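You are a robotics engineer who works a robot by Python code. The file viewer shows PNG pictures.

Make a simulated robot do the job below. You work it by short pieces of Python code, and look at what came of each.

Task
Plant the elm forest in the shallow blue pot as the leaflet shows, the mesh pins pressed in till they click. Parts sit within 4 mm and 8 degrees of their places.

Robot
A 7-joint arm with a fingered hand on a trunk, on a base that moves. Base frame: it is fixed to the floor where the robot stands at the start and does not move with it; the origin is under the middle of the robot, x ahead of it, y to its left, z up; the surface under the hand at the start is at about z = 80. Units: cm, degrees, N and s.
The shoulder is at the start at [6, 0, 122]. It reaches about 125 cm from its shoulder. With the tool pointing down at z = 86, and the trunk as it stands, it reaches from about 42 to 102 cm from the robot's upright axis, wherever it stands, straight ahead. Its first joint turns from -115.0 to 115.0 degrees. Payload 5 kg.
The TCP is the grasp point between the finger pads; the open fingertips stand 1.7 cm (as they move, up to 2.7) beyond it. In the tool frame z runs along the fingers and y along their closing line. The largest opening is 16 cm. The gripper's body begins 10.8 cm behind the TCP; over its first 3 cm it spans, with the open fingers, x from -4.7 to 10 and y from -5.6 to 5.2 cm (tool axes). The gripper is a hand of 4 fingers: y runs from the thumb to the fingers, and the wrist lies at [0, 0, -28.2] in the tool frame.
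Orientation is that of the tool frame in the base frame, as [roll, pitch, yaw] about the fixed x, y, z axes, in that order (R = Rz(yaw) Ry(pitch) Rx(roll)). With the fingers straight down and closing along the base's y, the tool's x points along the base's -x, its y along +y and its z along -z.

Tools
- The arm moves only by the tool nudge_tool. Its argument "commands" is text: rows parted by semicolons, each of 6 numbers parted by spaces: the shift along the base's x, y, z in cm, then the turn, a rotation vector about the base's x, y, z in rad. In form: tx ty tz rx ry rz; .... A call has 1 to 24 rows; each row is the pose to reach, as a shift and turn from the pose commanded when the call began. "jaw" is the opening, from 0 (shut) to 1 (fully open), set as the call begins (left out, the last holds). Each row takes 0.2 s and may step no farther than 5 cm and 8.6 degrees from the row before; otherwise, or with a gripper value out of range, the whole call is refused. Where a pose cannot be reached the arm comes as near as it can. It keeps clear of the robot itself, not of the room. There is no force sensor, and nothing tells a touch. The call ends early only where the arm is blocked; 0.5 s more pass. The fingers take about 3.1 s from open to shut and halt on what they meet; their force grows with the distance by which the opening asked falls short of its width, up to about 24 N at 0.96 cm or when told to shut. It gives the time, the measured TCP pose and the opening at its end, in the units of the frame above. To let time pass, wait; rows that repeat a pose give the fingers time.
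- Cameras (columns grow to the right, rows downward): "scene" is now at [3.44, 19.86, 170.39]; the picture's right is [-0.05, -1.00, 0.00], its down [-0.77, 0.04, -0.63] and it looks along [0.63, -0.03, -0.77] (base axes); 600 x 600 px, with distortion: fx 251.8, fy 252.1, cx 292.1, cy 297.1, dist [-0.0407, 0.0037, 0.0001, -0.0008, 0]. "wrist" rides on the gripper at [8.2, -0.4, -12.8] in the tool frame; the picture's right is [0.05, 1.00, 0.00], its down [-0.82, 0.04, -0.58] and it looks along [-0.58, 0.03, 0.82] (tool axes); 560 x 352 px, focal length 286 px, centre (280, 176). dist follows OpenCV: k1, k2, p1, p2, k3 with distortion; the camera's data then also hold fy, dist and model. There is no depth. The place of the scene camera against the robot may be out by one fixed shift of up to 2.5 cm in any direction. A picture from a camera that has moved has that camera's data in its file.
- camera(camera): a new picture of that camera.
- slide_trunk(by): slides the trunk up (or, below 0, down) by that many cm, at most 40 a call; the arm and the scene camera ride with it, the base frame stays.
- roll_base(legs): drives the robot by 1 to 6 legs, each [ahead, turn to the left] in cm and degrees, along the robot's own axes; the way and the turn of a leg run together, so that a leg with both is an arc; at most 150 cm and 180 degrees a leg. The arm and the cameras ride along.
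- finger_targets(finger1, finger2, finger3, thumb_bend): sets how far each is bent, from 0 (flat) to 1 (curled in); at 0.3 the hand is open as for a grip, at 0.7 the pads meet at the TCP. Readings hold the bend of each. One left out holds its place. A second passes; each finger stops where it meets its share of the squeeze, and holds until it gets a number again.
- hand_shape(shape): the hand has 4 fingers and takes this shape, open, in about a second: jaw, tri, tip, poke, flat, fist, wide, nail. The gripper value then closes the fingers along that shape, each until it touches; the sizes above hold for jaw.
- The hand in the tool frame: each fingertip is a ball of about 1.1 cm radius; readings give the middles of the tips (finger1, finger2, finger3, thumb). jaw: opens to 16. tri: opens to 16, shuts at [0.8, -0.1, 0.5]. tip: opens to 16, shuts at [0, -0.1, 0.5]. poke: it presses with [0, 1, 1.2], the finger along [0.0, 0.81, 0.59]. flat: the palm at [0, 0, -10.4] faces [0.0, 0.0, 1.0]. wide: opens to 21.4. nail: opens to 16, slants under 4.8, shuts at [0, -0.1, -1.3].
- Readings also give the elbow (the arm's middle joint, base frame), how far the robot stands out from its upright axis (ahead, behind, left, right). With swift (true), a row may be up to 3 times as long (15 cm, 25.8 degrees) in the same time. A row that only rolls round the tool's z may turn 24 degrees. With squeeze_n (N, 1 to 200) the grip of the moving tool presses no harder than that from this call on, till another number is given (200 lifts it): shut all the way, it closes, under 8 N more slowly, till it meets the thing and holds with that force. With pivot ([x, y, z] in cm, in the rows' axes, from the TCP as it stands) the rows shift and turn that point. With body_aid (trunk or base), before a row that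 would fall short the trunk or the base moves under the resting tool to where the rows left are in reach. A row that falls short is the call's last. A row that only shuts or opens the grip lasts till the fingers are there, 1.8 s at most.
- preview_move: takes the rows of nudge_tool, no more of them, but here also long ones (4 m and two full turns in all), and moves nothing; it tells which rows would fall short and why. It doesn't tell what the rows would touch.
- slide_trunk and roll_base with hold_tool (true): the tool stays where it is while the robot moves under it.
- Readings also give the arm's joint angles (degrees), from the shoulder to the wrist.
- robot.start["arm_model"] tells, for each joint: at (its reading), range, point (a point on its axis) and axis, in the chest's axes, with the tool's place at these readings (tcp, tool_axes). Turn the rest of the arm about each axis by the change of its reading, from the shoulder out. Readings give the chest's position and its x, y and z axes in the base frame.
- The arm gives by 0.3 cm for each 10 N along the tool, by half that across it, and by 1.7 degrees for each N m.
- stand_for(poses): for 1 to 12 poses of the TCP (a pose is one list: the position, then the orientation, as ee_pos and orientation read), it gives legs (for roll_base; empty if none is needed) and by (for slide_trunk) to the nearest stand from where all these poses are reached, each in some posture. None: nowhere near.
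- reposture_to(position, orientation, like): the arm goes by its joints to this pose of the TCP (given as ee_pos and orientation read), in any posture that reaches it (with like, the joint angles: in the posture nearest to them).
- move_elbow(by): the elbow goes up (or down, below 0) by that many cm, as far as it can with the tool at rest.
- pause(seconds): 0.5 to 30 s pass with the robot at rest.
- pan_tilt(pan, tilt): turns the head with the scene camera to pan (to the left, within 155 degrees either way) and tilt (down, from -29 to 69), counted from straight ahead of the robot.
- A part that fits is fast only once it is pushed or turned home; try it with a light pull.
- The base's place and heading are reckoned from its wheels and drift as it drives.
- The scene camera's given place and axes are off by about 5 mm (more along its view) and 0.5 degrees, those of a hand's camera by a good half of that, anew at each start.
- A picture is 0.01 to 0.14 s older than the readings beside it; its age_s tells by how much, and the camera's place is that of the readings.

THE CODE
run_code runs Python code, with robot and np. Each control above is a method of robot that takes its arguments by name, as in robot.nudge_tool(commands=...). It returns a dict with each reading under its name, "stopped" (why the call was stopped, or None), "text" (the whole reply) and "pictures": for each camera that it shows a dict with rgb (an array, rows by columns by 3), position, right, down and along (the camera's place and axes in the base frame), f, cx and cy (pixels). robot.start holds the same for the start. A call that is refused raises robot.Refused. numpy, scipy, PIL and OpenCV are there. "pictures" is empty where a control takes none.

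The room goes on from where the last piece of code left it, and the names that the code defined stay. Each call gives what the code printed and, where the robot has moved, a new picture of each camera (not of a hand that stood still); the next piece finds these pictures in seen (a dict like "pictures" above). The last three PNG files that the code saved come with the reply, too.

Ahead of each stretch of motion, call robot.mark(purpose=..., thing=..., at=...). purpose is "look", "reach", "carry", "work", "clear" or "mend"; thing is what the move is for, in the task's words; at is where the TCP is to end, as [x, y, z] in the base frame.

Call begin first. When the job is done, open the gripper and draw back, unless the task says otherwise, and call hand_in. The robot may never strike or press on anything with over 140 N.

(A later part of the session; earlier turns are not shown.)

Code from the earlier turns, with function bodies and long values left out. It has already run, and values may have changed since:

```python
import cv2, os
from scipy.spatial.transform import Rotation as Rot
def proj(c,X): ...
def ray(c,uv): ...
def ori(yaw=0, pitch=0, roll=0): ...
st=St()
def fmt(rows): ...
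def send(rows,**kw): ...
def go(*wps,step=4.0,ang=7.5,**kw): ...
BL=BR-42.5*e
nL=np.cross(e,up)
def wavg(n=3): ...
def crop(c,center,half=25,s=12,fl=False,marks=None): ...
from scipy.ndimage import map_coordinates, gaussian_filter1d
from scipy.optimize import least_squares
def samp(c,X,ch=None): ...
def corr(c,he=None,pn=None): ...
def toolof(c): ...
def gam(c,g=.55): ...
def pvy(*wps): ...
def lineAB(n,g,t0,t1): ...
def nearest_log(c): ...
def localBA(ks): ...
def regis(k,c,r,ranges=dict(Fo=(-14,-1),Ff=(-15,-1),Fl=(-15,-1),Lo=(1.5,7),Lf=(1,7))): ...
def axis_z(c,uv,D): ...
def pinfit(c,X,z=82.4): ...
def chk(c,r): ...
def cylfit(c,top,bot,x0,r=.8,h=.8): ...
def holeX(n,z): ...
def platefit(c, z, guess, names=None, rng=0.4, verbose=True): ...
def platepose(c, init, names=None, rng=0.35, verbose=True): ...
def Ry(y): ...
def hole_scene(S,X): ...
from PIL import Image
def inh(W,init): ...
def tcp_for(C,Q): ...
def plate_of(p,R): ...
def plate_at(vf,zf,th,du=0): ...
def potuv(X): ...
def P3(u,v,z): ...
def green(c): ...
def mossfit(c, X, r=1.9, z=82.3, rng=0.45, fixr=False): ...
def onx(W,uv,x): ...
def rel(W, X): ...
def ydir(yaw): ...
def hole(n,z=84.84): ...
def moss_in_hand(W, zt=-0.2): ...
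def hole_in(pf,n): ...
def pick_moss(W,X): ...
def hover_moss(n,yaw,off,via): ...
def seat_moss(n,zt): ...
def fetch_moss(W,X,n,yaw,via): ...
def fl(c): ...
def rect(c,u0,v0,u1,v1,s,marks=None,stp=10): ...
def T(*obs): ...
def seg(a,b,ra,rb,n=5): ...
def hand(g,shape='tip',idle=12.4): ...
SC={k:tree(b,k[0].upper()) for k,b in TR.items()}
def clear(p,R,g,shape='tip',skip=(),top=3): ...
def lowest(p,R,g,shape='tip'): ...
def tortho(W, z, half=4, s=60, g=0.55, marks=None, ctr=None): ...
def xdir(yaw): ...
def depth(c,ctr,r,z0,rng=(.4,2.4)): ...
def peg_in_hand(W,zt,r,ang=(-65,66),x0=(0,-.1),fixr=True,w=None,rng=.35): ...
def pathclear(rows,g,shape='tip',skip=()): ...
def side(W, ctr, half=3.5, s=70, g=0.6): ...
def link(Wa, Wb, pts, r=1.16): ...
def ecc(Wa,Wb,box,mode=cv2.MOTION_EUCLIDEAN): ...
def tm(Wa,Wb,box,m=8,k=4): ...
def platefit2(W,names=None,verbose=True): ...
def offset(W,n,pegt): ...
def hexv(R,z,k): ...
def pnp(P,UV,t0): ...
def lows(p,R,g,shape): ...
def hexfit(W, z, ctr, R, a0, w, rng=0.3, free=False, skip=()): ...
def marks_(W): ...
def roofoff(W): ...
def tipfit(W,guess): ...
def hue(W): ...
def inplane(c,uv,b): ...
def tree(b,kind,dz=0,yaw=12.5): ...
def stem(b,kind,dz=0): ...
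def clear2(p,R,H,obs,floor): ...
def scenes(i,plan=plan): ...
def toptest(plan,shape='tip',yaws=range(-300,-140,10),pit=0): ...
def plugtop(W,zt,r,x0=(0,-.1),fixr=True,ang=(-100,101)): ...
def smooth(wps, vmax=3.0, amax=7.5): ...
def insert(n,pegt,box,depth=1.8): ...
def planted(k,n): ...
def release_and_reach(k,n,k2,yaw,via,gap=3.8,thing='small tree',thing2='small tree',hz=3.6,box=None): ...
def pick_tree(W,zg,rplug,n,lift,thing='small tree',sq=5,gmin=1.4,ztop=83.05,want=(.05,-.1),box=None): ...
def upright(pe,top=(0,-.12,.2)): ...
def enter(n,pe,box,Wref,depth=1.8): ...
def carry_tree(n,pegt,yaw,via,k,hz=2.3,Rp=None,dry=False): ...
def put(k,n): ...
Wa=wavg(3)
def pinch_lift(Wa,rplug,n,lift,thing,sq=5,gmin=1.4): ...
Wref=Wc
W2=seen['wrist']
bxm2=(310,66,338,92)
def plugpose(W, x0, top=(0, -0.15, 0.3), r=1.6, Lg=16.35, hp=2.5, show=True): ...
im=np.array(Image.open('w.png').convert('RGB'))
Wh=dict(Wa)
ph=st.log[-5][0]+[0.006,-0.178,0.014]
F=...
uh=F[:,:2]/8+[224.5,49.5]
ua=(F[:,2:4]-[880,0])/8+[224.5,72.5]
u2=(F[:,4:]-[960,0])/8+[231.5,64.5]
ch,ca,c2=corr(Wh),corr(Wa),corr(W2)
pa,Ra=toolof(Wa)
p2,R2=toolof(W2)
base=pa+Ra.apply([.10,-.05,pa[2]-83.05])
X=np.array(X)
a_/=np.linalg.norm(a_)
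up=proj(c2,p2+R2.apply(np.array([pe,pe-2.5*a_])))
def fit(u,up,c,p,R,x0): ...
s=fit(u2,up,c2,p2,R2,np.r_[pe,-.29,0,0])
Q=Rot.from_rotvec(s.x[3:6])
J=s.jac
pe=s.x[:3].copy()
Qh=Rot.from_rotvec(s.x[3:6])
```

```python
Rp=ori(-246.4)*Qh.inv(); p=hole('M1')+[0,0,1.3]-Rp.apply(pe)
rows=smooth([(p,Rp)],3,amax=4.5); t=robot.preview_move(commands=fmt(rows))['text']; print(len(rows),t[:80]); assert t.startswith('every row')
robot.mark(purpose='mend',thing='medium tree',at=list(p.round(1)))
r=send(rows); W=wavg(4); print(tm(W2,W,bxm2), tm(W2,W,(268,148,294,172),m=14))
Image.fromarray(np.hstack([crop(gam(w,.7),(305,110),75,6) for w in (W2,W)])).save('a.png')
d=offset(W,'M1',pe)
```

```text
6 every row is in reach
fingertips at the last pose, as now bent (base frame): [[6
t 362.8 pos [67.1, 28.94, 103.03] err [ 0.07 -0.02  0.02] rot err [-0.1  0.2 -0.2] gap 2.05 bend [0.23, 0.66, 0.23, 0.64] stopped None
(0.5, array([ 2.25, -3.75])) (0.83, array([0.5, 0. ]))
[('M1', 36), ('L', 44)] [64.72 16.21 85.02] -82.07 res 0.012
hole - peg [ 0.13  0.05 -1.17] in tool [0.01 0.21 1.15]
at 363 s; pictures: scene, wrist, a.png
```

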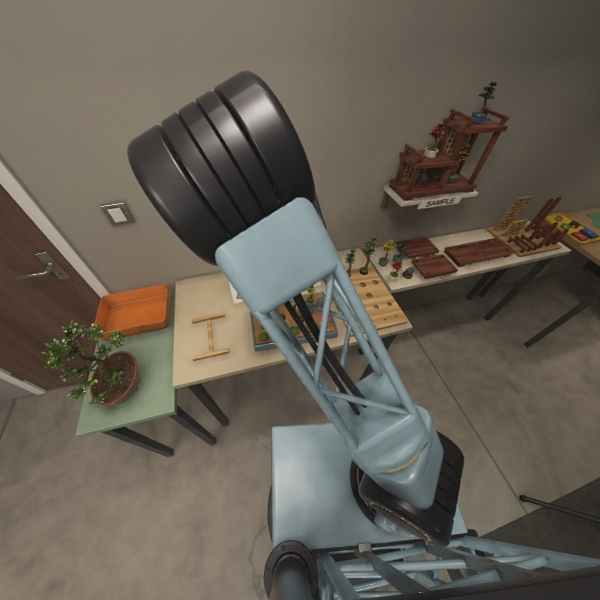

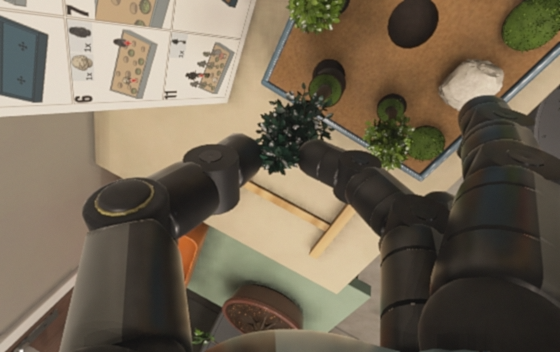

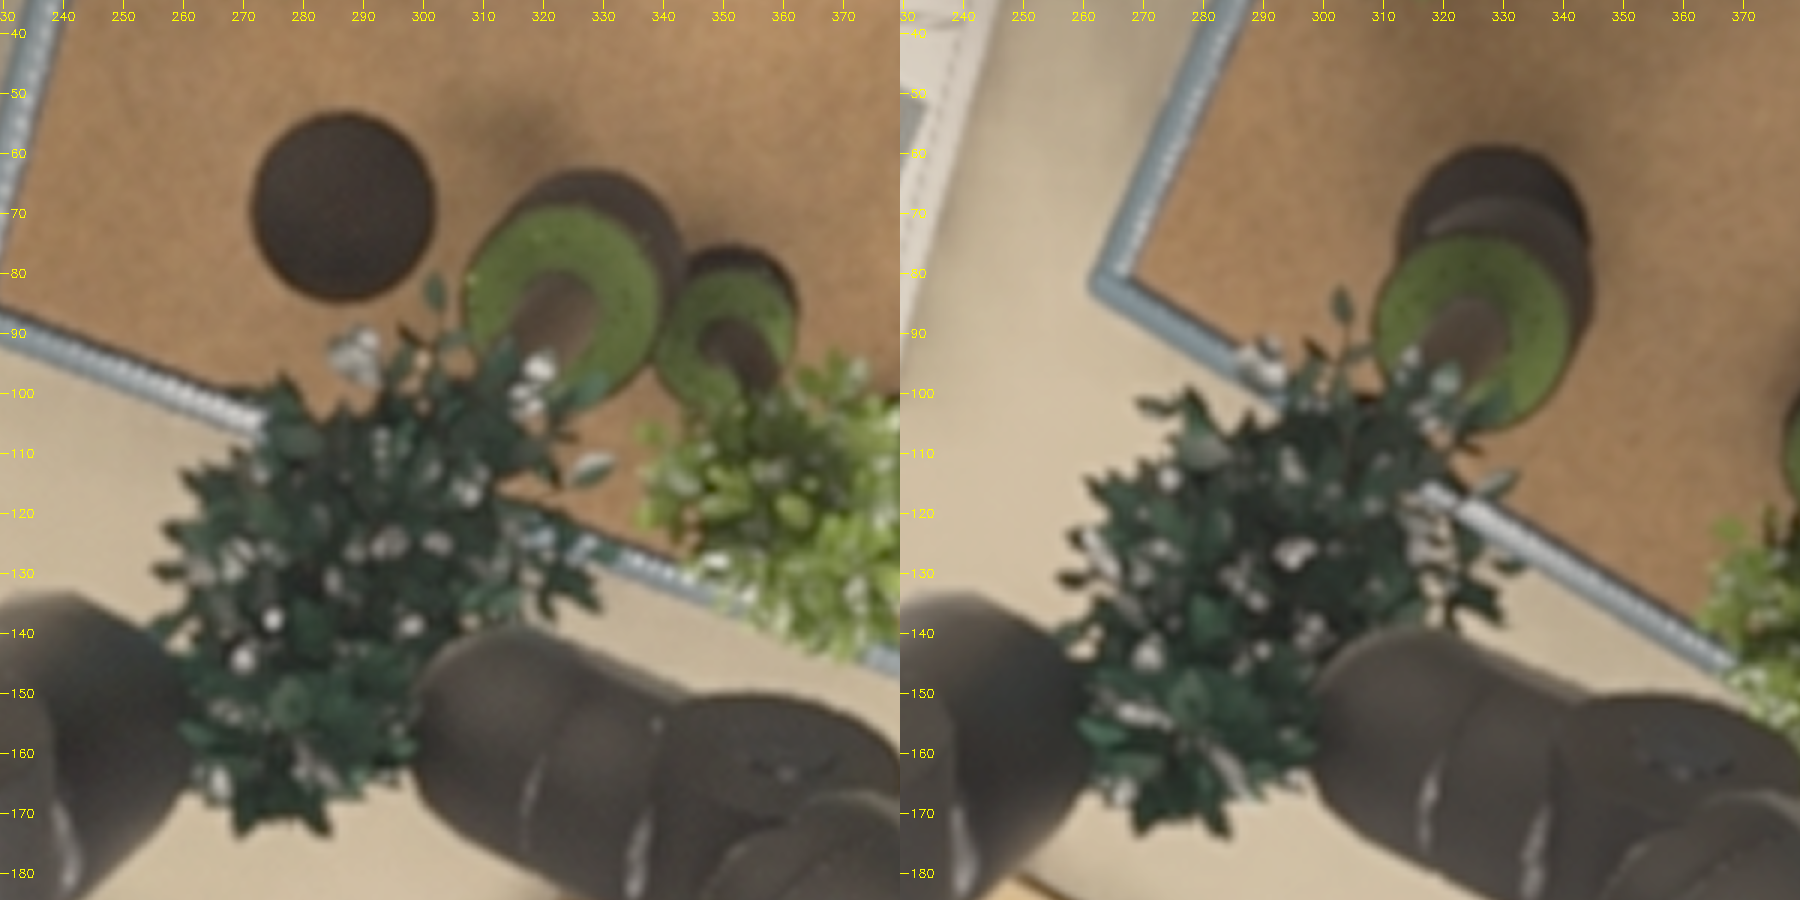

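```python
def plugrim(W,x0,top,Lg,r=1.6,hp=2.5,angs=(-115,116),rng=.45):
    # the plug's end in the tool frame, from its green top rim; it lies Lg from the tuft's centre
    c=corr(W); p,R=toolof(W); g=green(W); cg=dict(c); cg['rgb']=np.clip(128+np.dstack([g,g,g])*700,0,255).astype(np.uint8)
    top=np.array(top,float); o=R.inv().apply(c['position']-p); q=np.array(x0[:2],float)
    def frame(q):
        x=np.r_[q,top[2]+np.sqrt(Lg**2-((q-top[:2])**2).sum())]; a=(x-top)/Lg; e1=np.array([1.,0,0]); e1-=a*(e1@a); e1/=np.linalg.norm(e1); return x,a,e1,np.cross(a,e1)
    rr=r
    for it in range(4):
        x,a,e1,e2=frame(q); A=np.radians(np.arange(*angs,4)); D=np.cos(A)[:,None]*e1+np.sin(A)[:,None]*e2; rs=rr+np.linspace(-rng,rng,41)
        XX=p+R.apply((x-hp*a+D[:,None]*rs[None,:,None]).reshape(-1,3)).reshape(len(A),41,3)
        G=-gaussian_filter1d(samp(cg,XX)[...,0].astype(float),2,axis=1,order=1,mode='nearest'); k=G[:,2:-2].argmax(1)+2
        uv=proj(c,XX[np.arange(len(A)),k]); d=R.inv().apply(ray(c,uv))
        def f(z):
            x,a,_,_=frame(z[:2]); C=x-hp*a; Y=o+d*(((C-o)@a)/(d@a))[:,None]; return np.r_[np.linalg.norm(Y-C,axis=1)-z[2],(z[2]-r)*.3]
        s=least_squares(f,np.r_[q,rr],loss='soft_l1',f_scale=.03); q=s.x[:2]; rr=s.x[2]
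    x,a,e1,e2=frame(q); A=np.radians(np.arange(0,360,10)); D=np.cos(A)[:,None]*e1+np.sin(A)[:,None]*e2
    mk=proj(c,p+R.apply(np.vstack([x+D*r,x-hp*a+D*rr])))
    print('plug end in tool',x.round(2),'r',rr.round(2),'world lean',np.degrees(R.apply(a)[:2]).round(1),'res',np.median(np.abs(s.fun)).round(3))
    return x,mk
topm=np.array([.1,-.36,.56])
x1,mk1=plugrim(Wref,[.06,.46],(0,-.15,.15),16.45); x2,mk2=plugrim(W2,pe,topm,16.45); x3,mk3=plugrim(W,pe+[-.5,.15,0],topm,16.45)
Image.fromarray(np.hstack([crop(gam(Wref,.7),(286,80),32,10,marks=mk1),crop(gam(W2,.7),(326,84),32,10,marks=mk2),crop(gam(W,.7),(326,84),32,10,marks=mk3)])).save('a.png')
d=offset(W,'M1',x3)
```

```text
plug end in tool [ 0.15  0.47 16.59] r 1.5 world lean [-1.7 -1.3] res 0.02
plug end in tool [ 0.01  4.66 16.22] r 1.53 world lean [-14.3  -6.4] res 0.022
plug end in tool [-0.48  4.91 16.13] r 1.54 world lean [-2.   0.3] res 0.021
[('M1', 36), ('L', 44)] [64.72 16.21 85.02] -82.07 res 0.012
hole - peg [ 0.61 -0.2  -1.17] in tool [ 0.48 -0.05  1.25]
at 363 s; pictures: a.png
```

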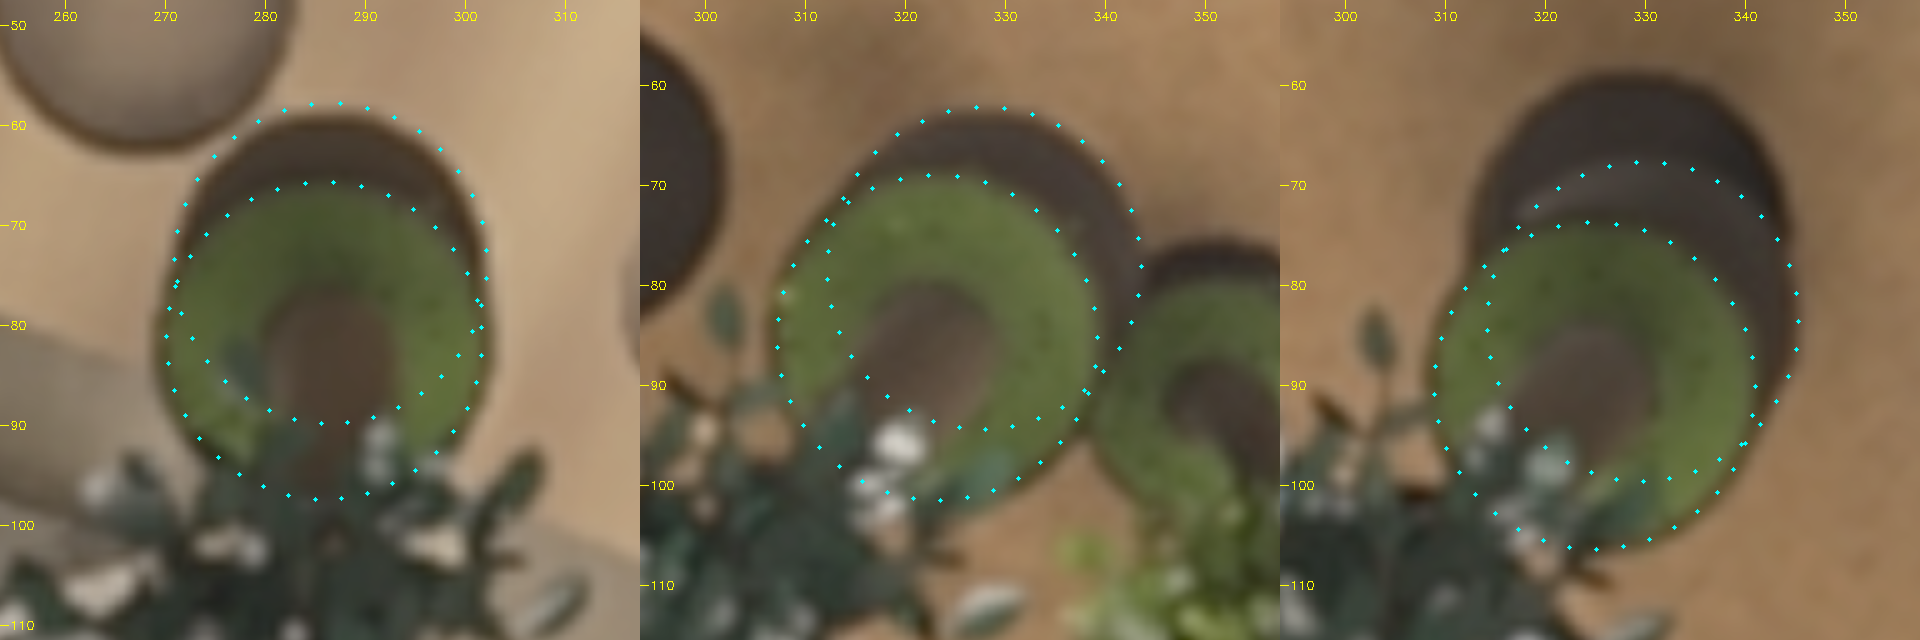

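```python
BI=np.array([-.07,0,0])
def look_plug(n,x0,top,Lg,r):
    W=wavg(3); x,mk=plugrim(W,x0,top,Lg,r); d=offset(W,n,x+BI); c_=mk.mean(0)
    return W,x,d,crop(gam(W,.7),c_,32,10,marks=mk[:36:2])
robot.mark(purpose='carry',thing='medium tree',at=[67.7,28.7,100.3])
d=offset(W,'M1',x3+BI); r=go((st.p+d+[0,0,.35],st.R,.45))
W,x,d,i1=look_plug('M1',x3,topm,16.45,1.6); ims=[i1]
if np.hypot(*d[:2])<.3:
    r=go((st.p+[d[0]*.85,d[1]*.85,d[2]+.15],st.R,.3),(st.p+[d[0]*.85,d[1]*.85,d[2]-.55],st.R,.35))
    W,x,d,i2=look_plug('M1',x,topm,16.45,1.6); ims.append(i2)
Image.fromarray(np.hstack(ims)).save('a.png')
```

```text
[('M1', 36), ('L', 44)] [64.72 16.21 85.02] -82.07 res 0.012
hole - peg [ 0.65 -0.26 -1.17] in tool [ 0.55 -0.05  1.25]
t 363.8 pos [67.78, 28.63, 102.34] err [ 0.1  -0.07  0.15] rot err [-0.2  0.3 -0.3] gap 2.05 bend [0.24, 0.66, 0.24, 0.64] stopped None
plug end in tool [-0.32  4.89 16.14] r 1.55 world lean [-1.8 -0. ] res 0.022
[('M1', 22), ('L', 53)] [64.56 16.29 84.84] -82.92 res 0.026
hole - peg [ 0.05  0.15 -0.46] in tool [-0.11  0.02  0.47]
t 365.1 pos [67.77, 28.7, 101.26] err [ 0.05 -0.13  0.08] rot err [-0.1 -0.1 -0.1] gap 2.05 bend [0.26, 0.66, 0.26, 0.64] stopped None
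plug end in tool [-0.58  5.03 16.09] r 1.56 world lean [-2.2  0.4] res 0.022
[('M1', 24), ('L', 53)] [64.76 16.37 84.93] -82.02 res 0.023
hole - peg [ 0.02 -0.1   0.67] in tool [ 0.11 -0.17 -0.65]
at 365 s; pictures: scene, wrist, a.png
```

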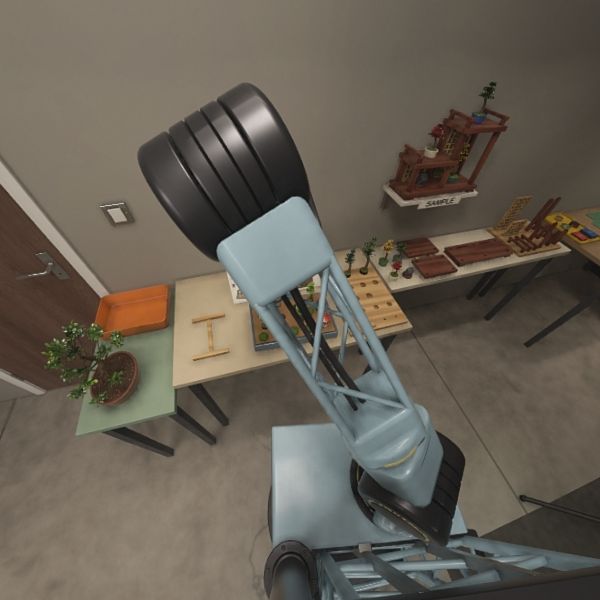

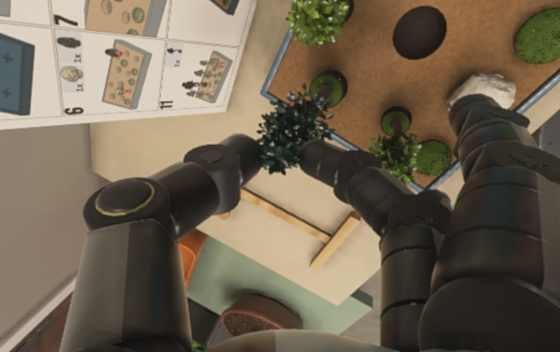

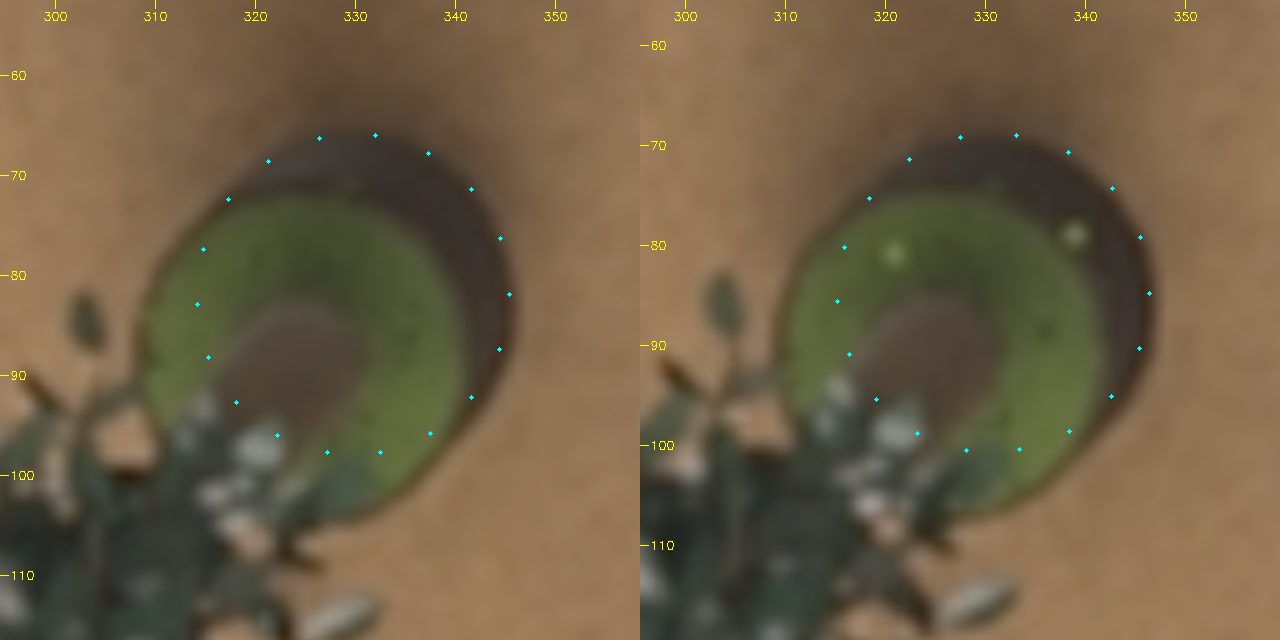

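```python
t_=tm(W2,W,(268,148,294,172),m=14); print(t_)
ft=np.array(st.last['fingertips']); P_=np.array(st.last['ee_pos'])+st.R.apply(ft); top3=np.r_[hole('S3')[:2],95.5]
print(P_.round(1),[np.round(np.linalg.norm(q-[0,0,1.0]-top3)-2.4,2) for q in P_])
assert np.abs(t_[1]).max()<2.1
r=go((st.p+[-.1,-.0,-1.0],st.R,.35))
W,x,d,i2=look_plug('M1',x,topm,16.45,1.6); print(tm(W2,W,(268,148,294,172),m=14))
Image.fromarray(i2).save('a.png')
```

```text
(0.83, array([1., 0.]))
[[ 61.8  21.5  97.9]
 [ 66.4  27.9 100.2]
 [ 58.6  26.6  97.8]
 [ 69.8  29.9 101.6]] [np.float64(3.73), np.float64(4.64), np.float64(-0.06), np.float64(8.52)]
t 366.1 pos [67.77, 28.84, 100.13] err [ 0.15  0.01 -0.05] rot err [-0.2 -0.2 -0.1] gap 2.05 bend [0.26, 0.66, 0.26, 0.64] stopped None
plug end in tool [-0.47  5.03 16.09] r 1.58 world lean [-2.   0.1] res 0.023
[('M1', 11), ('L', 53)] [64.71 16.33 85.02] -82.48 res 0.004
hole - peg [ 0.14 -0.04  1.75] in tool [ 0.13 -0.62 -1.64]
(0.84, array([1., 0.]))
at 366 s; pictures: scene, wrist, a.png
```

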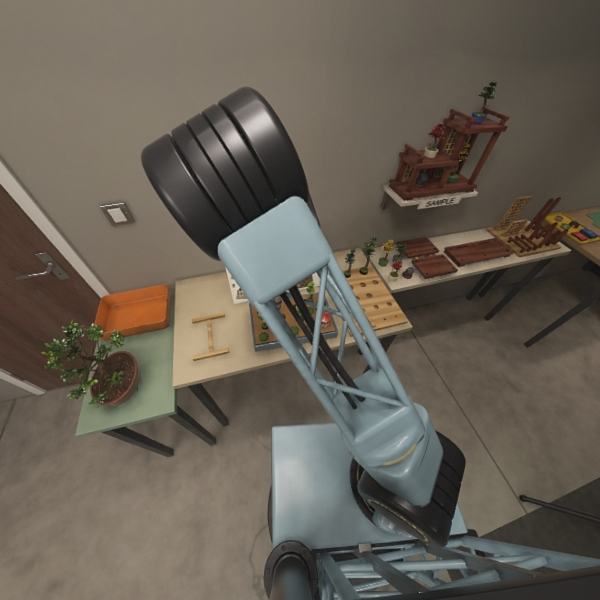

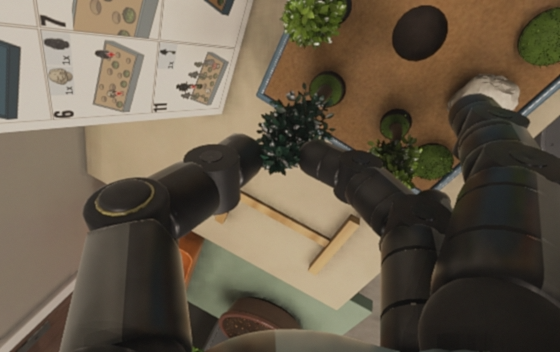

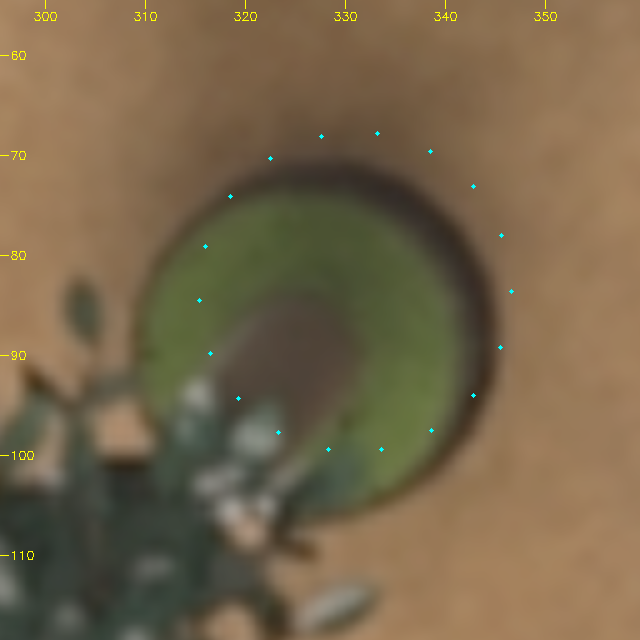

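```python
bxm3=(312,70,340,96)
via=[(np.array([70,21,106.5]),ori(-240)*Rot.from_rotvec(Qh.inv().as_rotvec()*.6)),(np.array([80,1,107.]),ori(-240)),(np.array([88.8,-11.6,104]),ori(-240))]
W=release_and_reach('m1','M1','m2',-240,via,gap=4.3,thing='medium tree',thing2='medium tree',hz=3.8,box=bxm3)
```

```text
t 367.7 pos [67.77, 28.85, 100.15] err [ 0.15  0.02 -0.03] rot err [-0.3 -0.2 -0.1] gap 4.28 bend [0.03, 0.59, 0.01, 0.59] stopped None
shift on release: plug (0.8, array([0.25, 0.  ])) top (0.89, array([5.5, 6.5]))
[((1.3, 'f2', 'M1'), 0), ((2.4, 'f2', 'm2'), 15), ((3.4, 'f2', 'M1'), 1)]
t 371.6 pos [90.89, -13.17, 101.47] err [ 0.03 -0.14  0.17] rot err [0.2 0.1 0.2] gap 4.32 bend [0.02, 0.59, 0.01, 0.59] stopped None
[-0.072 -0.089  0.12 ]
at 372 s; pictures: scene, wrist, w.png, a.png
```

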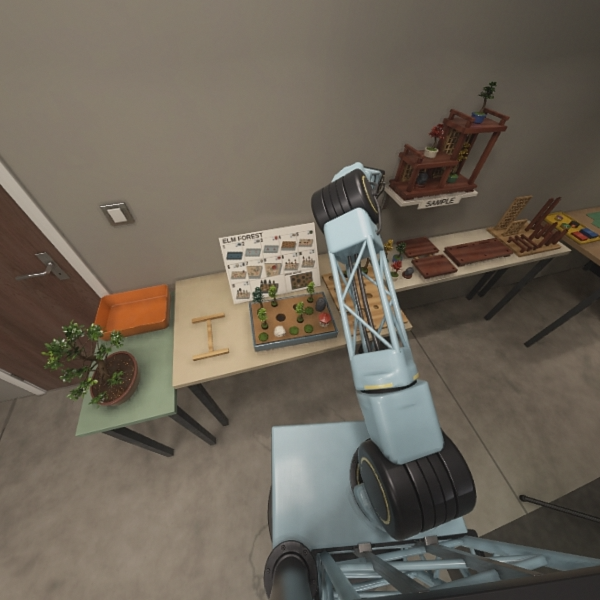

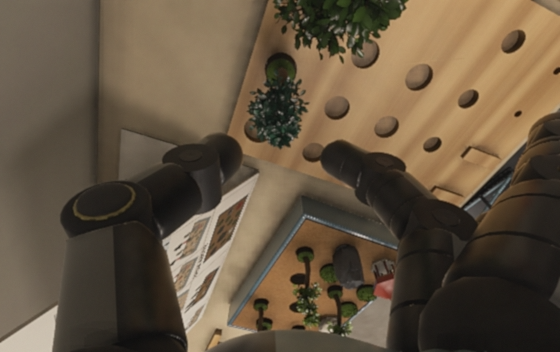

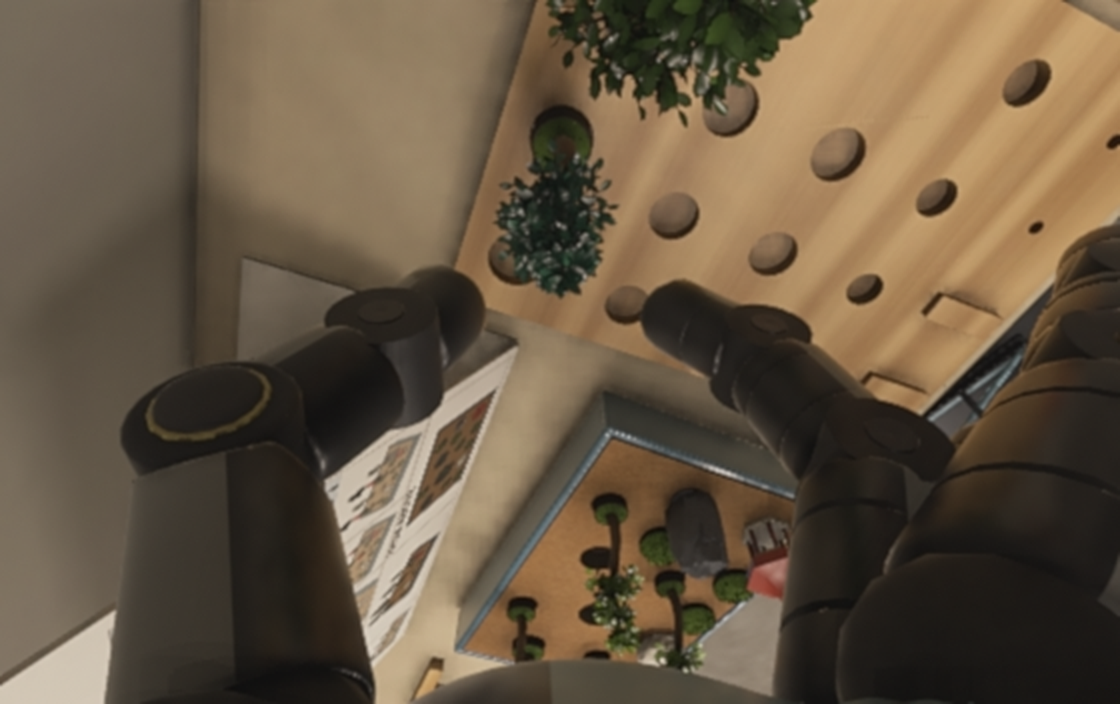

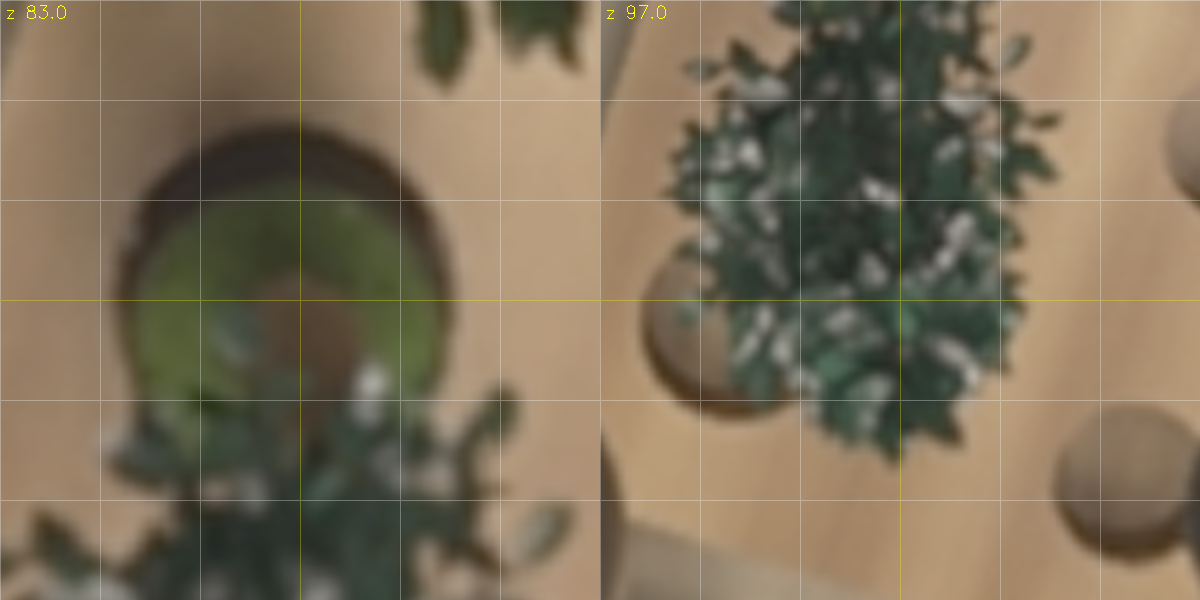

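```python
Whov=W; p,R=toolof(W)
a=plugtop(W,p[2]-83.05,1.54,x0=(-.3,-.1))
tgt=st.p+R.apply([a[0]-.1,a[1]+.15,0])+.3*np.r_[(p-st.p)[:2],0]; tgt[2]=97.15
r=go((tgt,st.R,1.3)); Wa=wavg(3); a=plugtop(Wa,toolof(Wa)[0][2]-83.05,1.54)
assert abs(a[0]-.1)<.2 and abs(a[1]+.15)<.15
pegt,Wc,Wb=pinch_lift(Wa,1.6,'M2',(-2.5,1,7.),'medium tree',sq=3); print(pegt)
```

```text
peg in tool [-0.21 -0.15  1.54] res 0.039
t 372.8 pos [90.75, -12.98, 97.25] err [ 0.06 -0.19  0.1 ] rot err [ 0.2 -0.1  0.1] gap 4.32 bend [0.02, 0.59, 0.01, 0.59] stopped None
peg in tool [ 0.11 -0.05  1.54] res 0.022
t 374.3 pos [90.77, -12.98, 97.25] err [ 0.08 -0.19  0.1 ] rot err [ 0.2 -0.1  0.1] gap 2.27 bend [0.09, 0.65, 0.07, 0.64] stopped None
top moved (0.92, array([-0.25,  0.25])) plug end 16.65251819672646
t 376.4 pos [88.14, -11.8, 104.19] err [-0.05 -0.01  0.04] rot err [ 0.2 -0.2  0.1] gap 2.22 bend [0.14, 0.65, 0.15, 0.64] stopped None
peg in tool [-0.5  -0.31  1.6 ] res 0.132
[-0.503 -0.31  16.653]
at 376 s; pictures: scene, wrist, a.png
```

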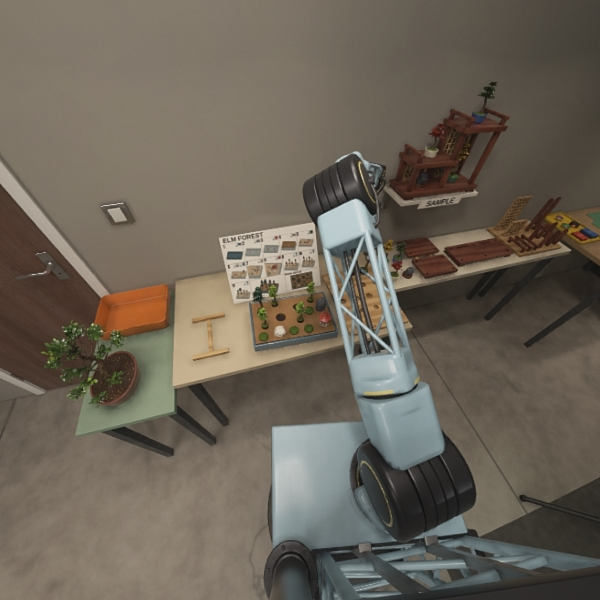

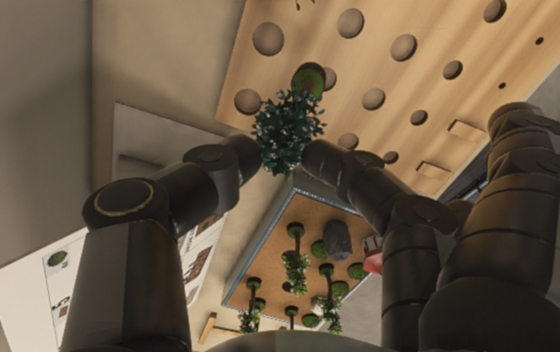

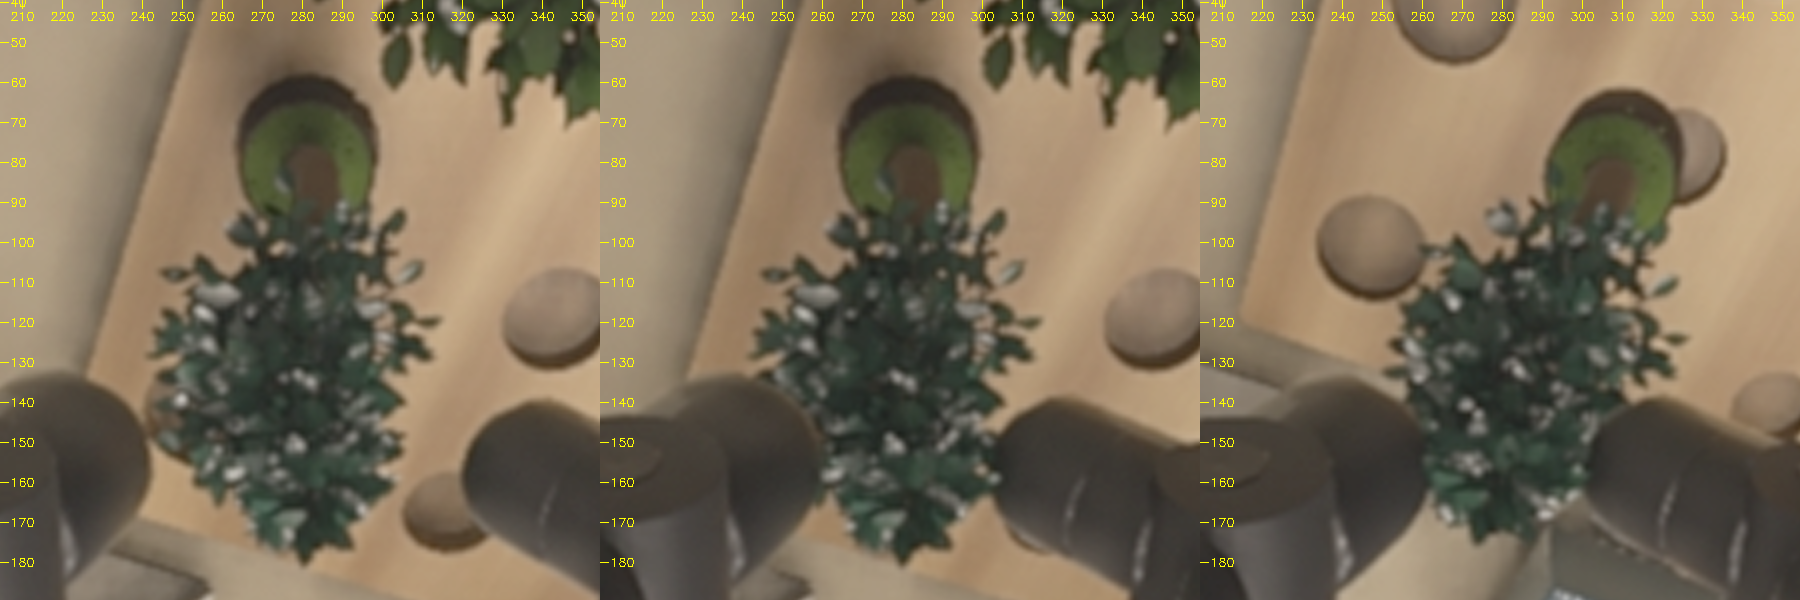

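```python
W2=seen['wrist']; bx=(296,64,324,90)
print(tm(Wc,W2,bx), tm(Wc,W2,(268,148,294,172),m=14), tm(Wb,W2,(268,160,294,180),m=14))
x,mk=plugrim(W2,[-.1,3.1],(.1,-.2,.4),16.45)
Image.fromarray(np.hstack([crop(gam(w,.55),(292,125),60,8) for w in (Wb,W2)])).save('b.png')
print(st.last['fingertips'])
```

```text
(1.0, array([0., 0.])) (1.0, array([0., 0.])) (0.31, array([14. , -3.5]))
plug end in tool [-0.02  2.92 16.55] r 1.52 world lean [-9.6 -4.9] res 0.022
[[3.02, 10.92, -0.44], [0.0, 2.02, 0.56], [-2.92, 10.97, -0.43], [-0.02, -2.36, 0.44]]
at 376 s; pictures: b.png
```

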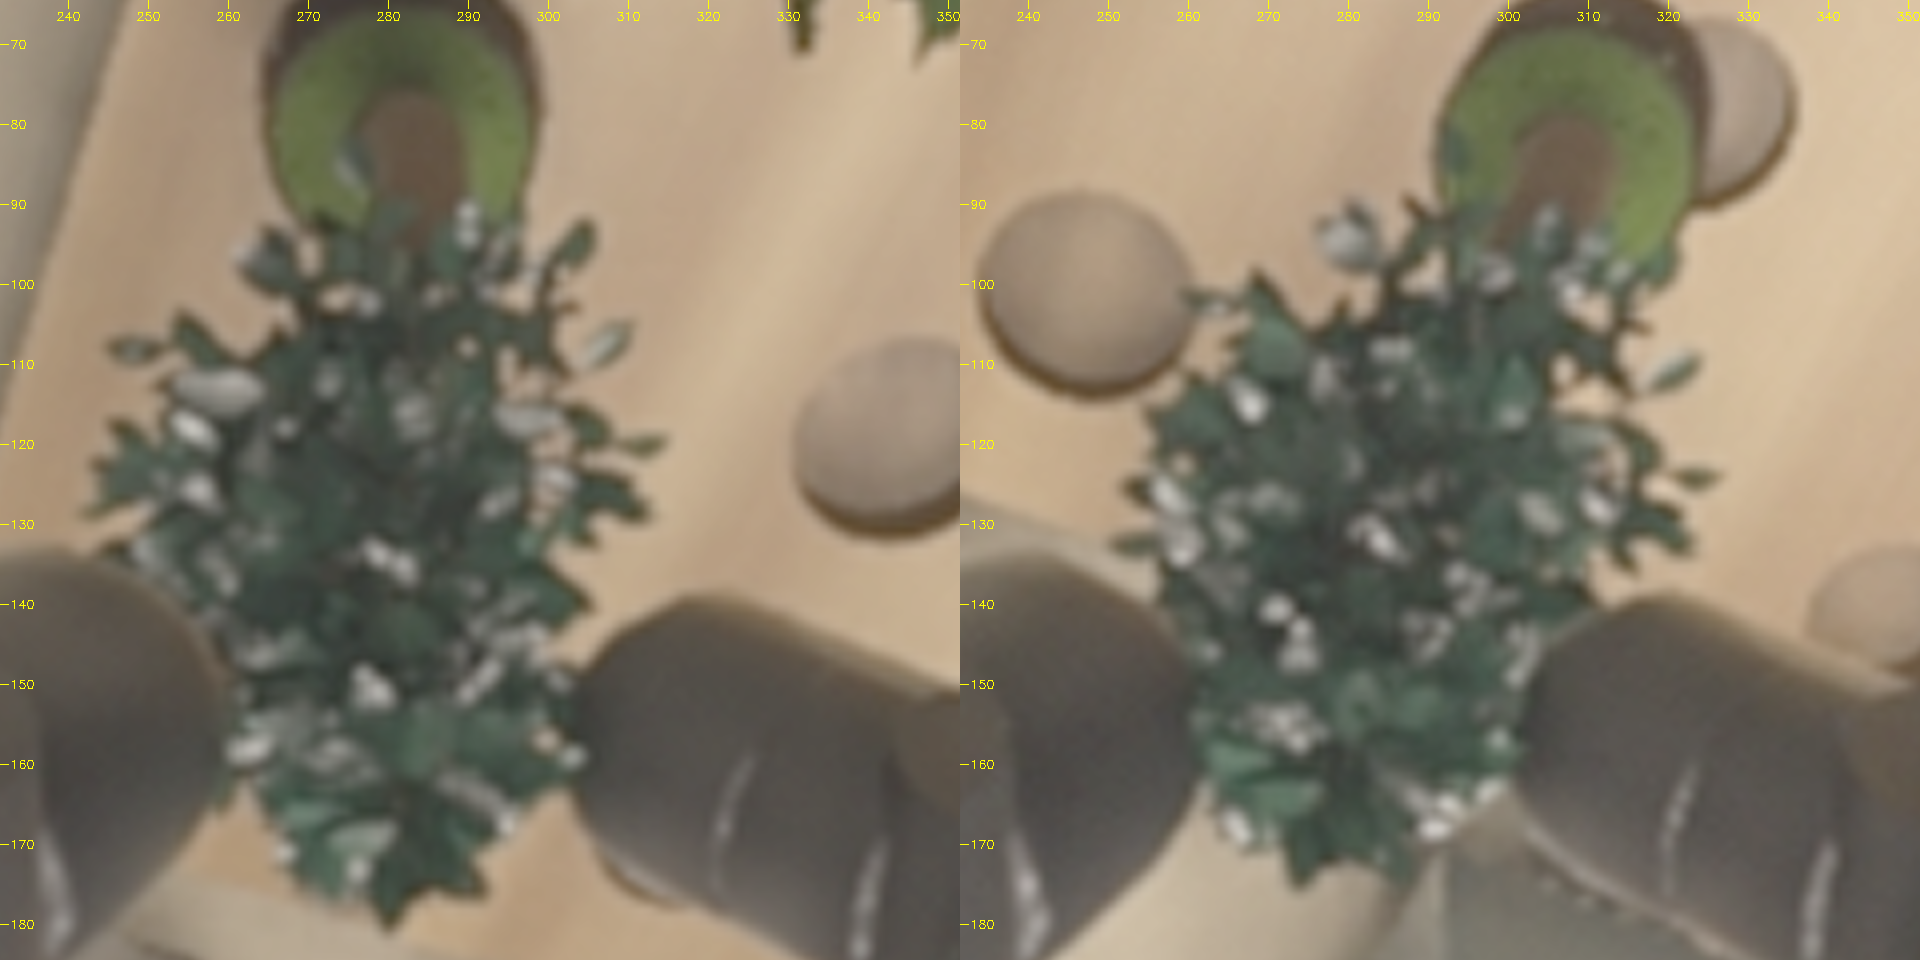

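```python
Qm=Rot.from_rotvec(np.radians([-14.5,.4,6.3])); top2=np.array([.1,-.3,.48]); pem=top2+Qm.apply([0,0,16.45]); print(pem)
Rp=ori(-246.4)*Qm.inv()
fr=lambda t:Rot.from_rotvec((Rp*st.R.inv()).as_rotvec()*t)*st.R
via=[(np.array([83.5,0,106.5]),fr(.6)),(np.array([79.5,11.5,106.8]),Rp),(np.array([75,15.6,106.]),Rp),(np.array([71,14.6,104.8]),Rp)]
hv=hole('M2')+[0,0,2.3]-Rp.apply(pem); rows=smooth(via+[(hv,Rp)],3)
def treeclear(rows,k,Q,top,L):
    K=k[0].upper(); T_=np.vstack([tree(np.zeros(2),K),stem(np.zeros(2),K),[[0,0,81.6,{'S':1.4,'M':1.7,'L':2.}[K]]]]); T_[:,2]-=80.55+L; worst=(99,)
    Y=top+Q.apply(ori(-240).inv().apply(T_[:,:3]))
    for i,(p,R) in enumerate(rows):
        X=p+R.apply(Y)
        for nm,O in SC.items():
            if nm==k: continue
            d=(np.linalg.norm(X[:,None]-O[None,:,:3],axis=2)-T_[:,3][:,None]-O[None,:,3]).min(); worst=min(worst,(round(float(d),1),nm,i))
        m=X[:,1]>-1
        if m.any(): worst=min(worst,(round(float(((X-BL)@nL-T_[:,3])[m].min()),1),'leaflet',i))
    return worst
for a in (10,14.5,19): print(a,treeclear(rows,'m2',Rot.from_rotvec(np.radians([-a,0,6])),top2,16.45))
print(len(rows),pathclear(rows,2,skip=('m2',))); t=robot.preview_move(commands=fmt(rows))['text']; print(t[:60])
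print(clear(hv-[0,0,4.0],Rp,2.05,skip=('m2',)))
```

```text
[-0.014  3.817 16.406]
10 (4.0, 'S2', 14)
14.5 (3.1, 'mA', 14)
19 (2.4, 'mA', 14)
15 [((4.0, 'idle', 'S4'), 13), ((4.0, 'idle', 'S4'), 14), ((4.3, 'idle', 'S4'), 12)]
every row is in reach
fingertips at the last pose, as now be
[(1.0, 'idle', 'S4'), (3.5, 'f2', 'S4'), (5.1, 'idle', 'roof')]
at 376 s; pictures: scene, wrist
```

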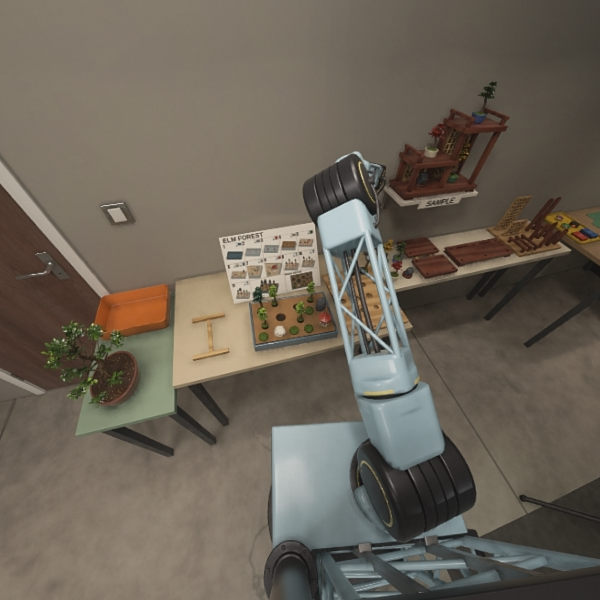

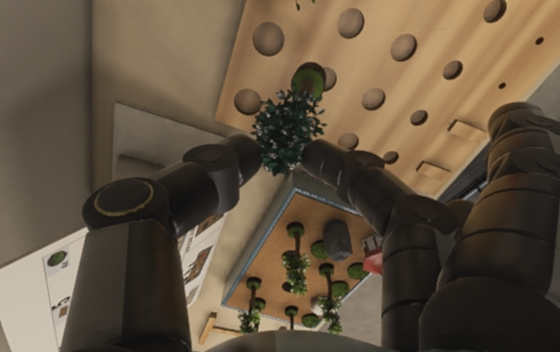

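```python
r=send(rows,squeeze_n=6); W=wavg(4)
def findplug(W,top,Lg,r,hp=2.5,ys=np.arange(-6,7,.25),xs=np.arange(-2.5,2.6,.25)):
    c=corr(W); p,R=toolof(W); g=green(W); cg=dict(c); cg['rgb']=np.clip(128+np.dstack([g,g,g])*700,0,255).astype(np.uint8); best=(-1e9,)
    A=np.radians(np.arange(-90,91,15)); D=np.c_[np.cos(A),np.sin(A),0*A]
    for x_ in xs:
        for y_ in ys:
            e=np.array([x_,y_,top[2]+np.sqrt(Lg**2-(x_-top[0])**2-(y_-top[1])**2)]); C=e-hp*(e-top)/Lg
            I=samp(cg,p+R.apply(np.vstack([C+D*(r-.4),C+D*(r+.25)])).reshape(2,-1,3))[...,0].astype(float); sc=np.sort(I[0]-I[1])[2:8].mean()
            if sc>best[0]: best=(sc,e)
    return best[1]
x0=findplug(W,top2,16.45,1.6); print(x0)
x,mk=plugrim(W,x0,top2,16.45); d=offset(W,'M2',x+BI)
Image.fromarray(np.hstack([crop(gam(W2,.6),(300,118),65,7),crop(gam(W,.6),(300,118),65,7,marks=mk[::2])])).save('a.png')
```

```text
t 379.7 pos [69.28, 13.82, 103.98] err [-0.02  0.15  0.  ] rot err [ 0.1 -0.1  0. ] gap 2.14 bend [0.14, 0.65, 0.14, 0.64] stopped None
[-0.25   5.25  15.962]
plug end in tool [-0.29  5.   16.05] r 1.53 world lean [-4.3 -1.3] res 0.022
[('M2', 36)] [64.72 16.29 85.04] -81.92 res 0.001
hole - peg [ 1.25  0.27 -2.16] in tool [ 0.38 -0.64  2.4 ]
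at 380 s; pictures: scene, wrist, a.png
```

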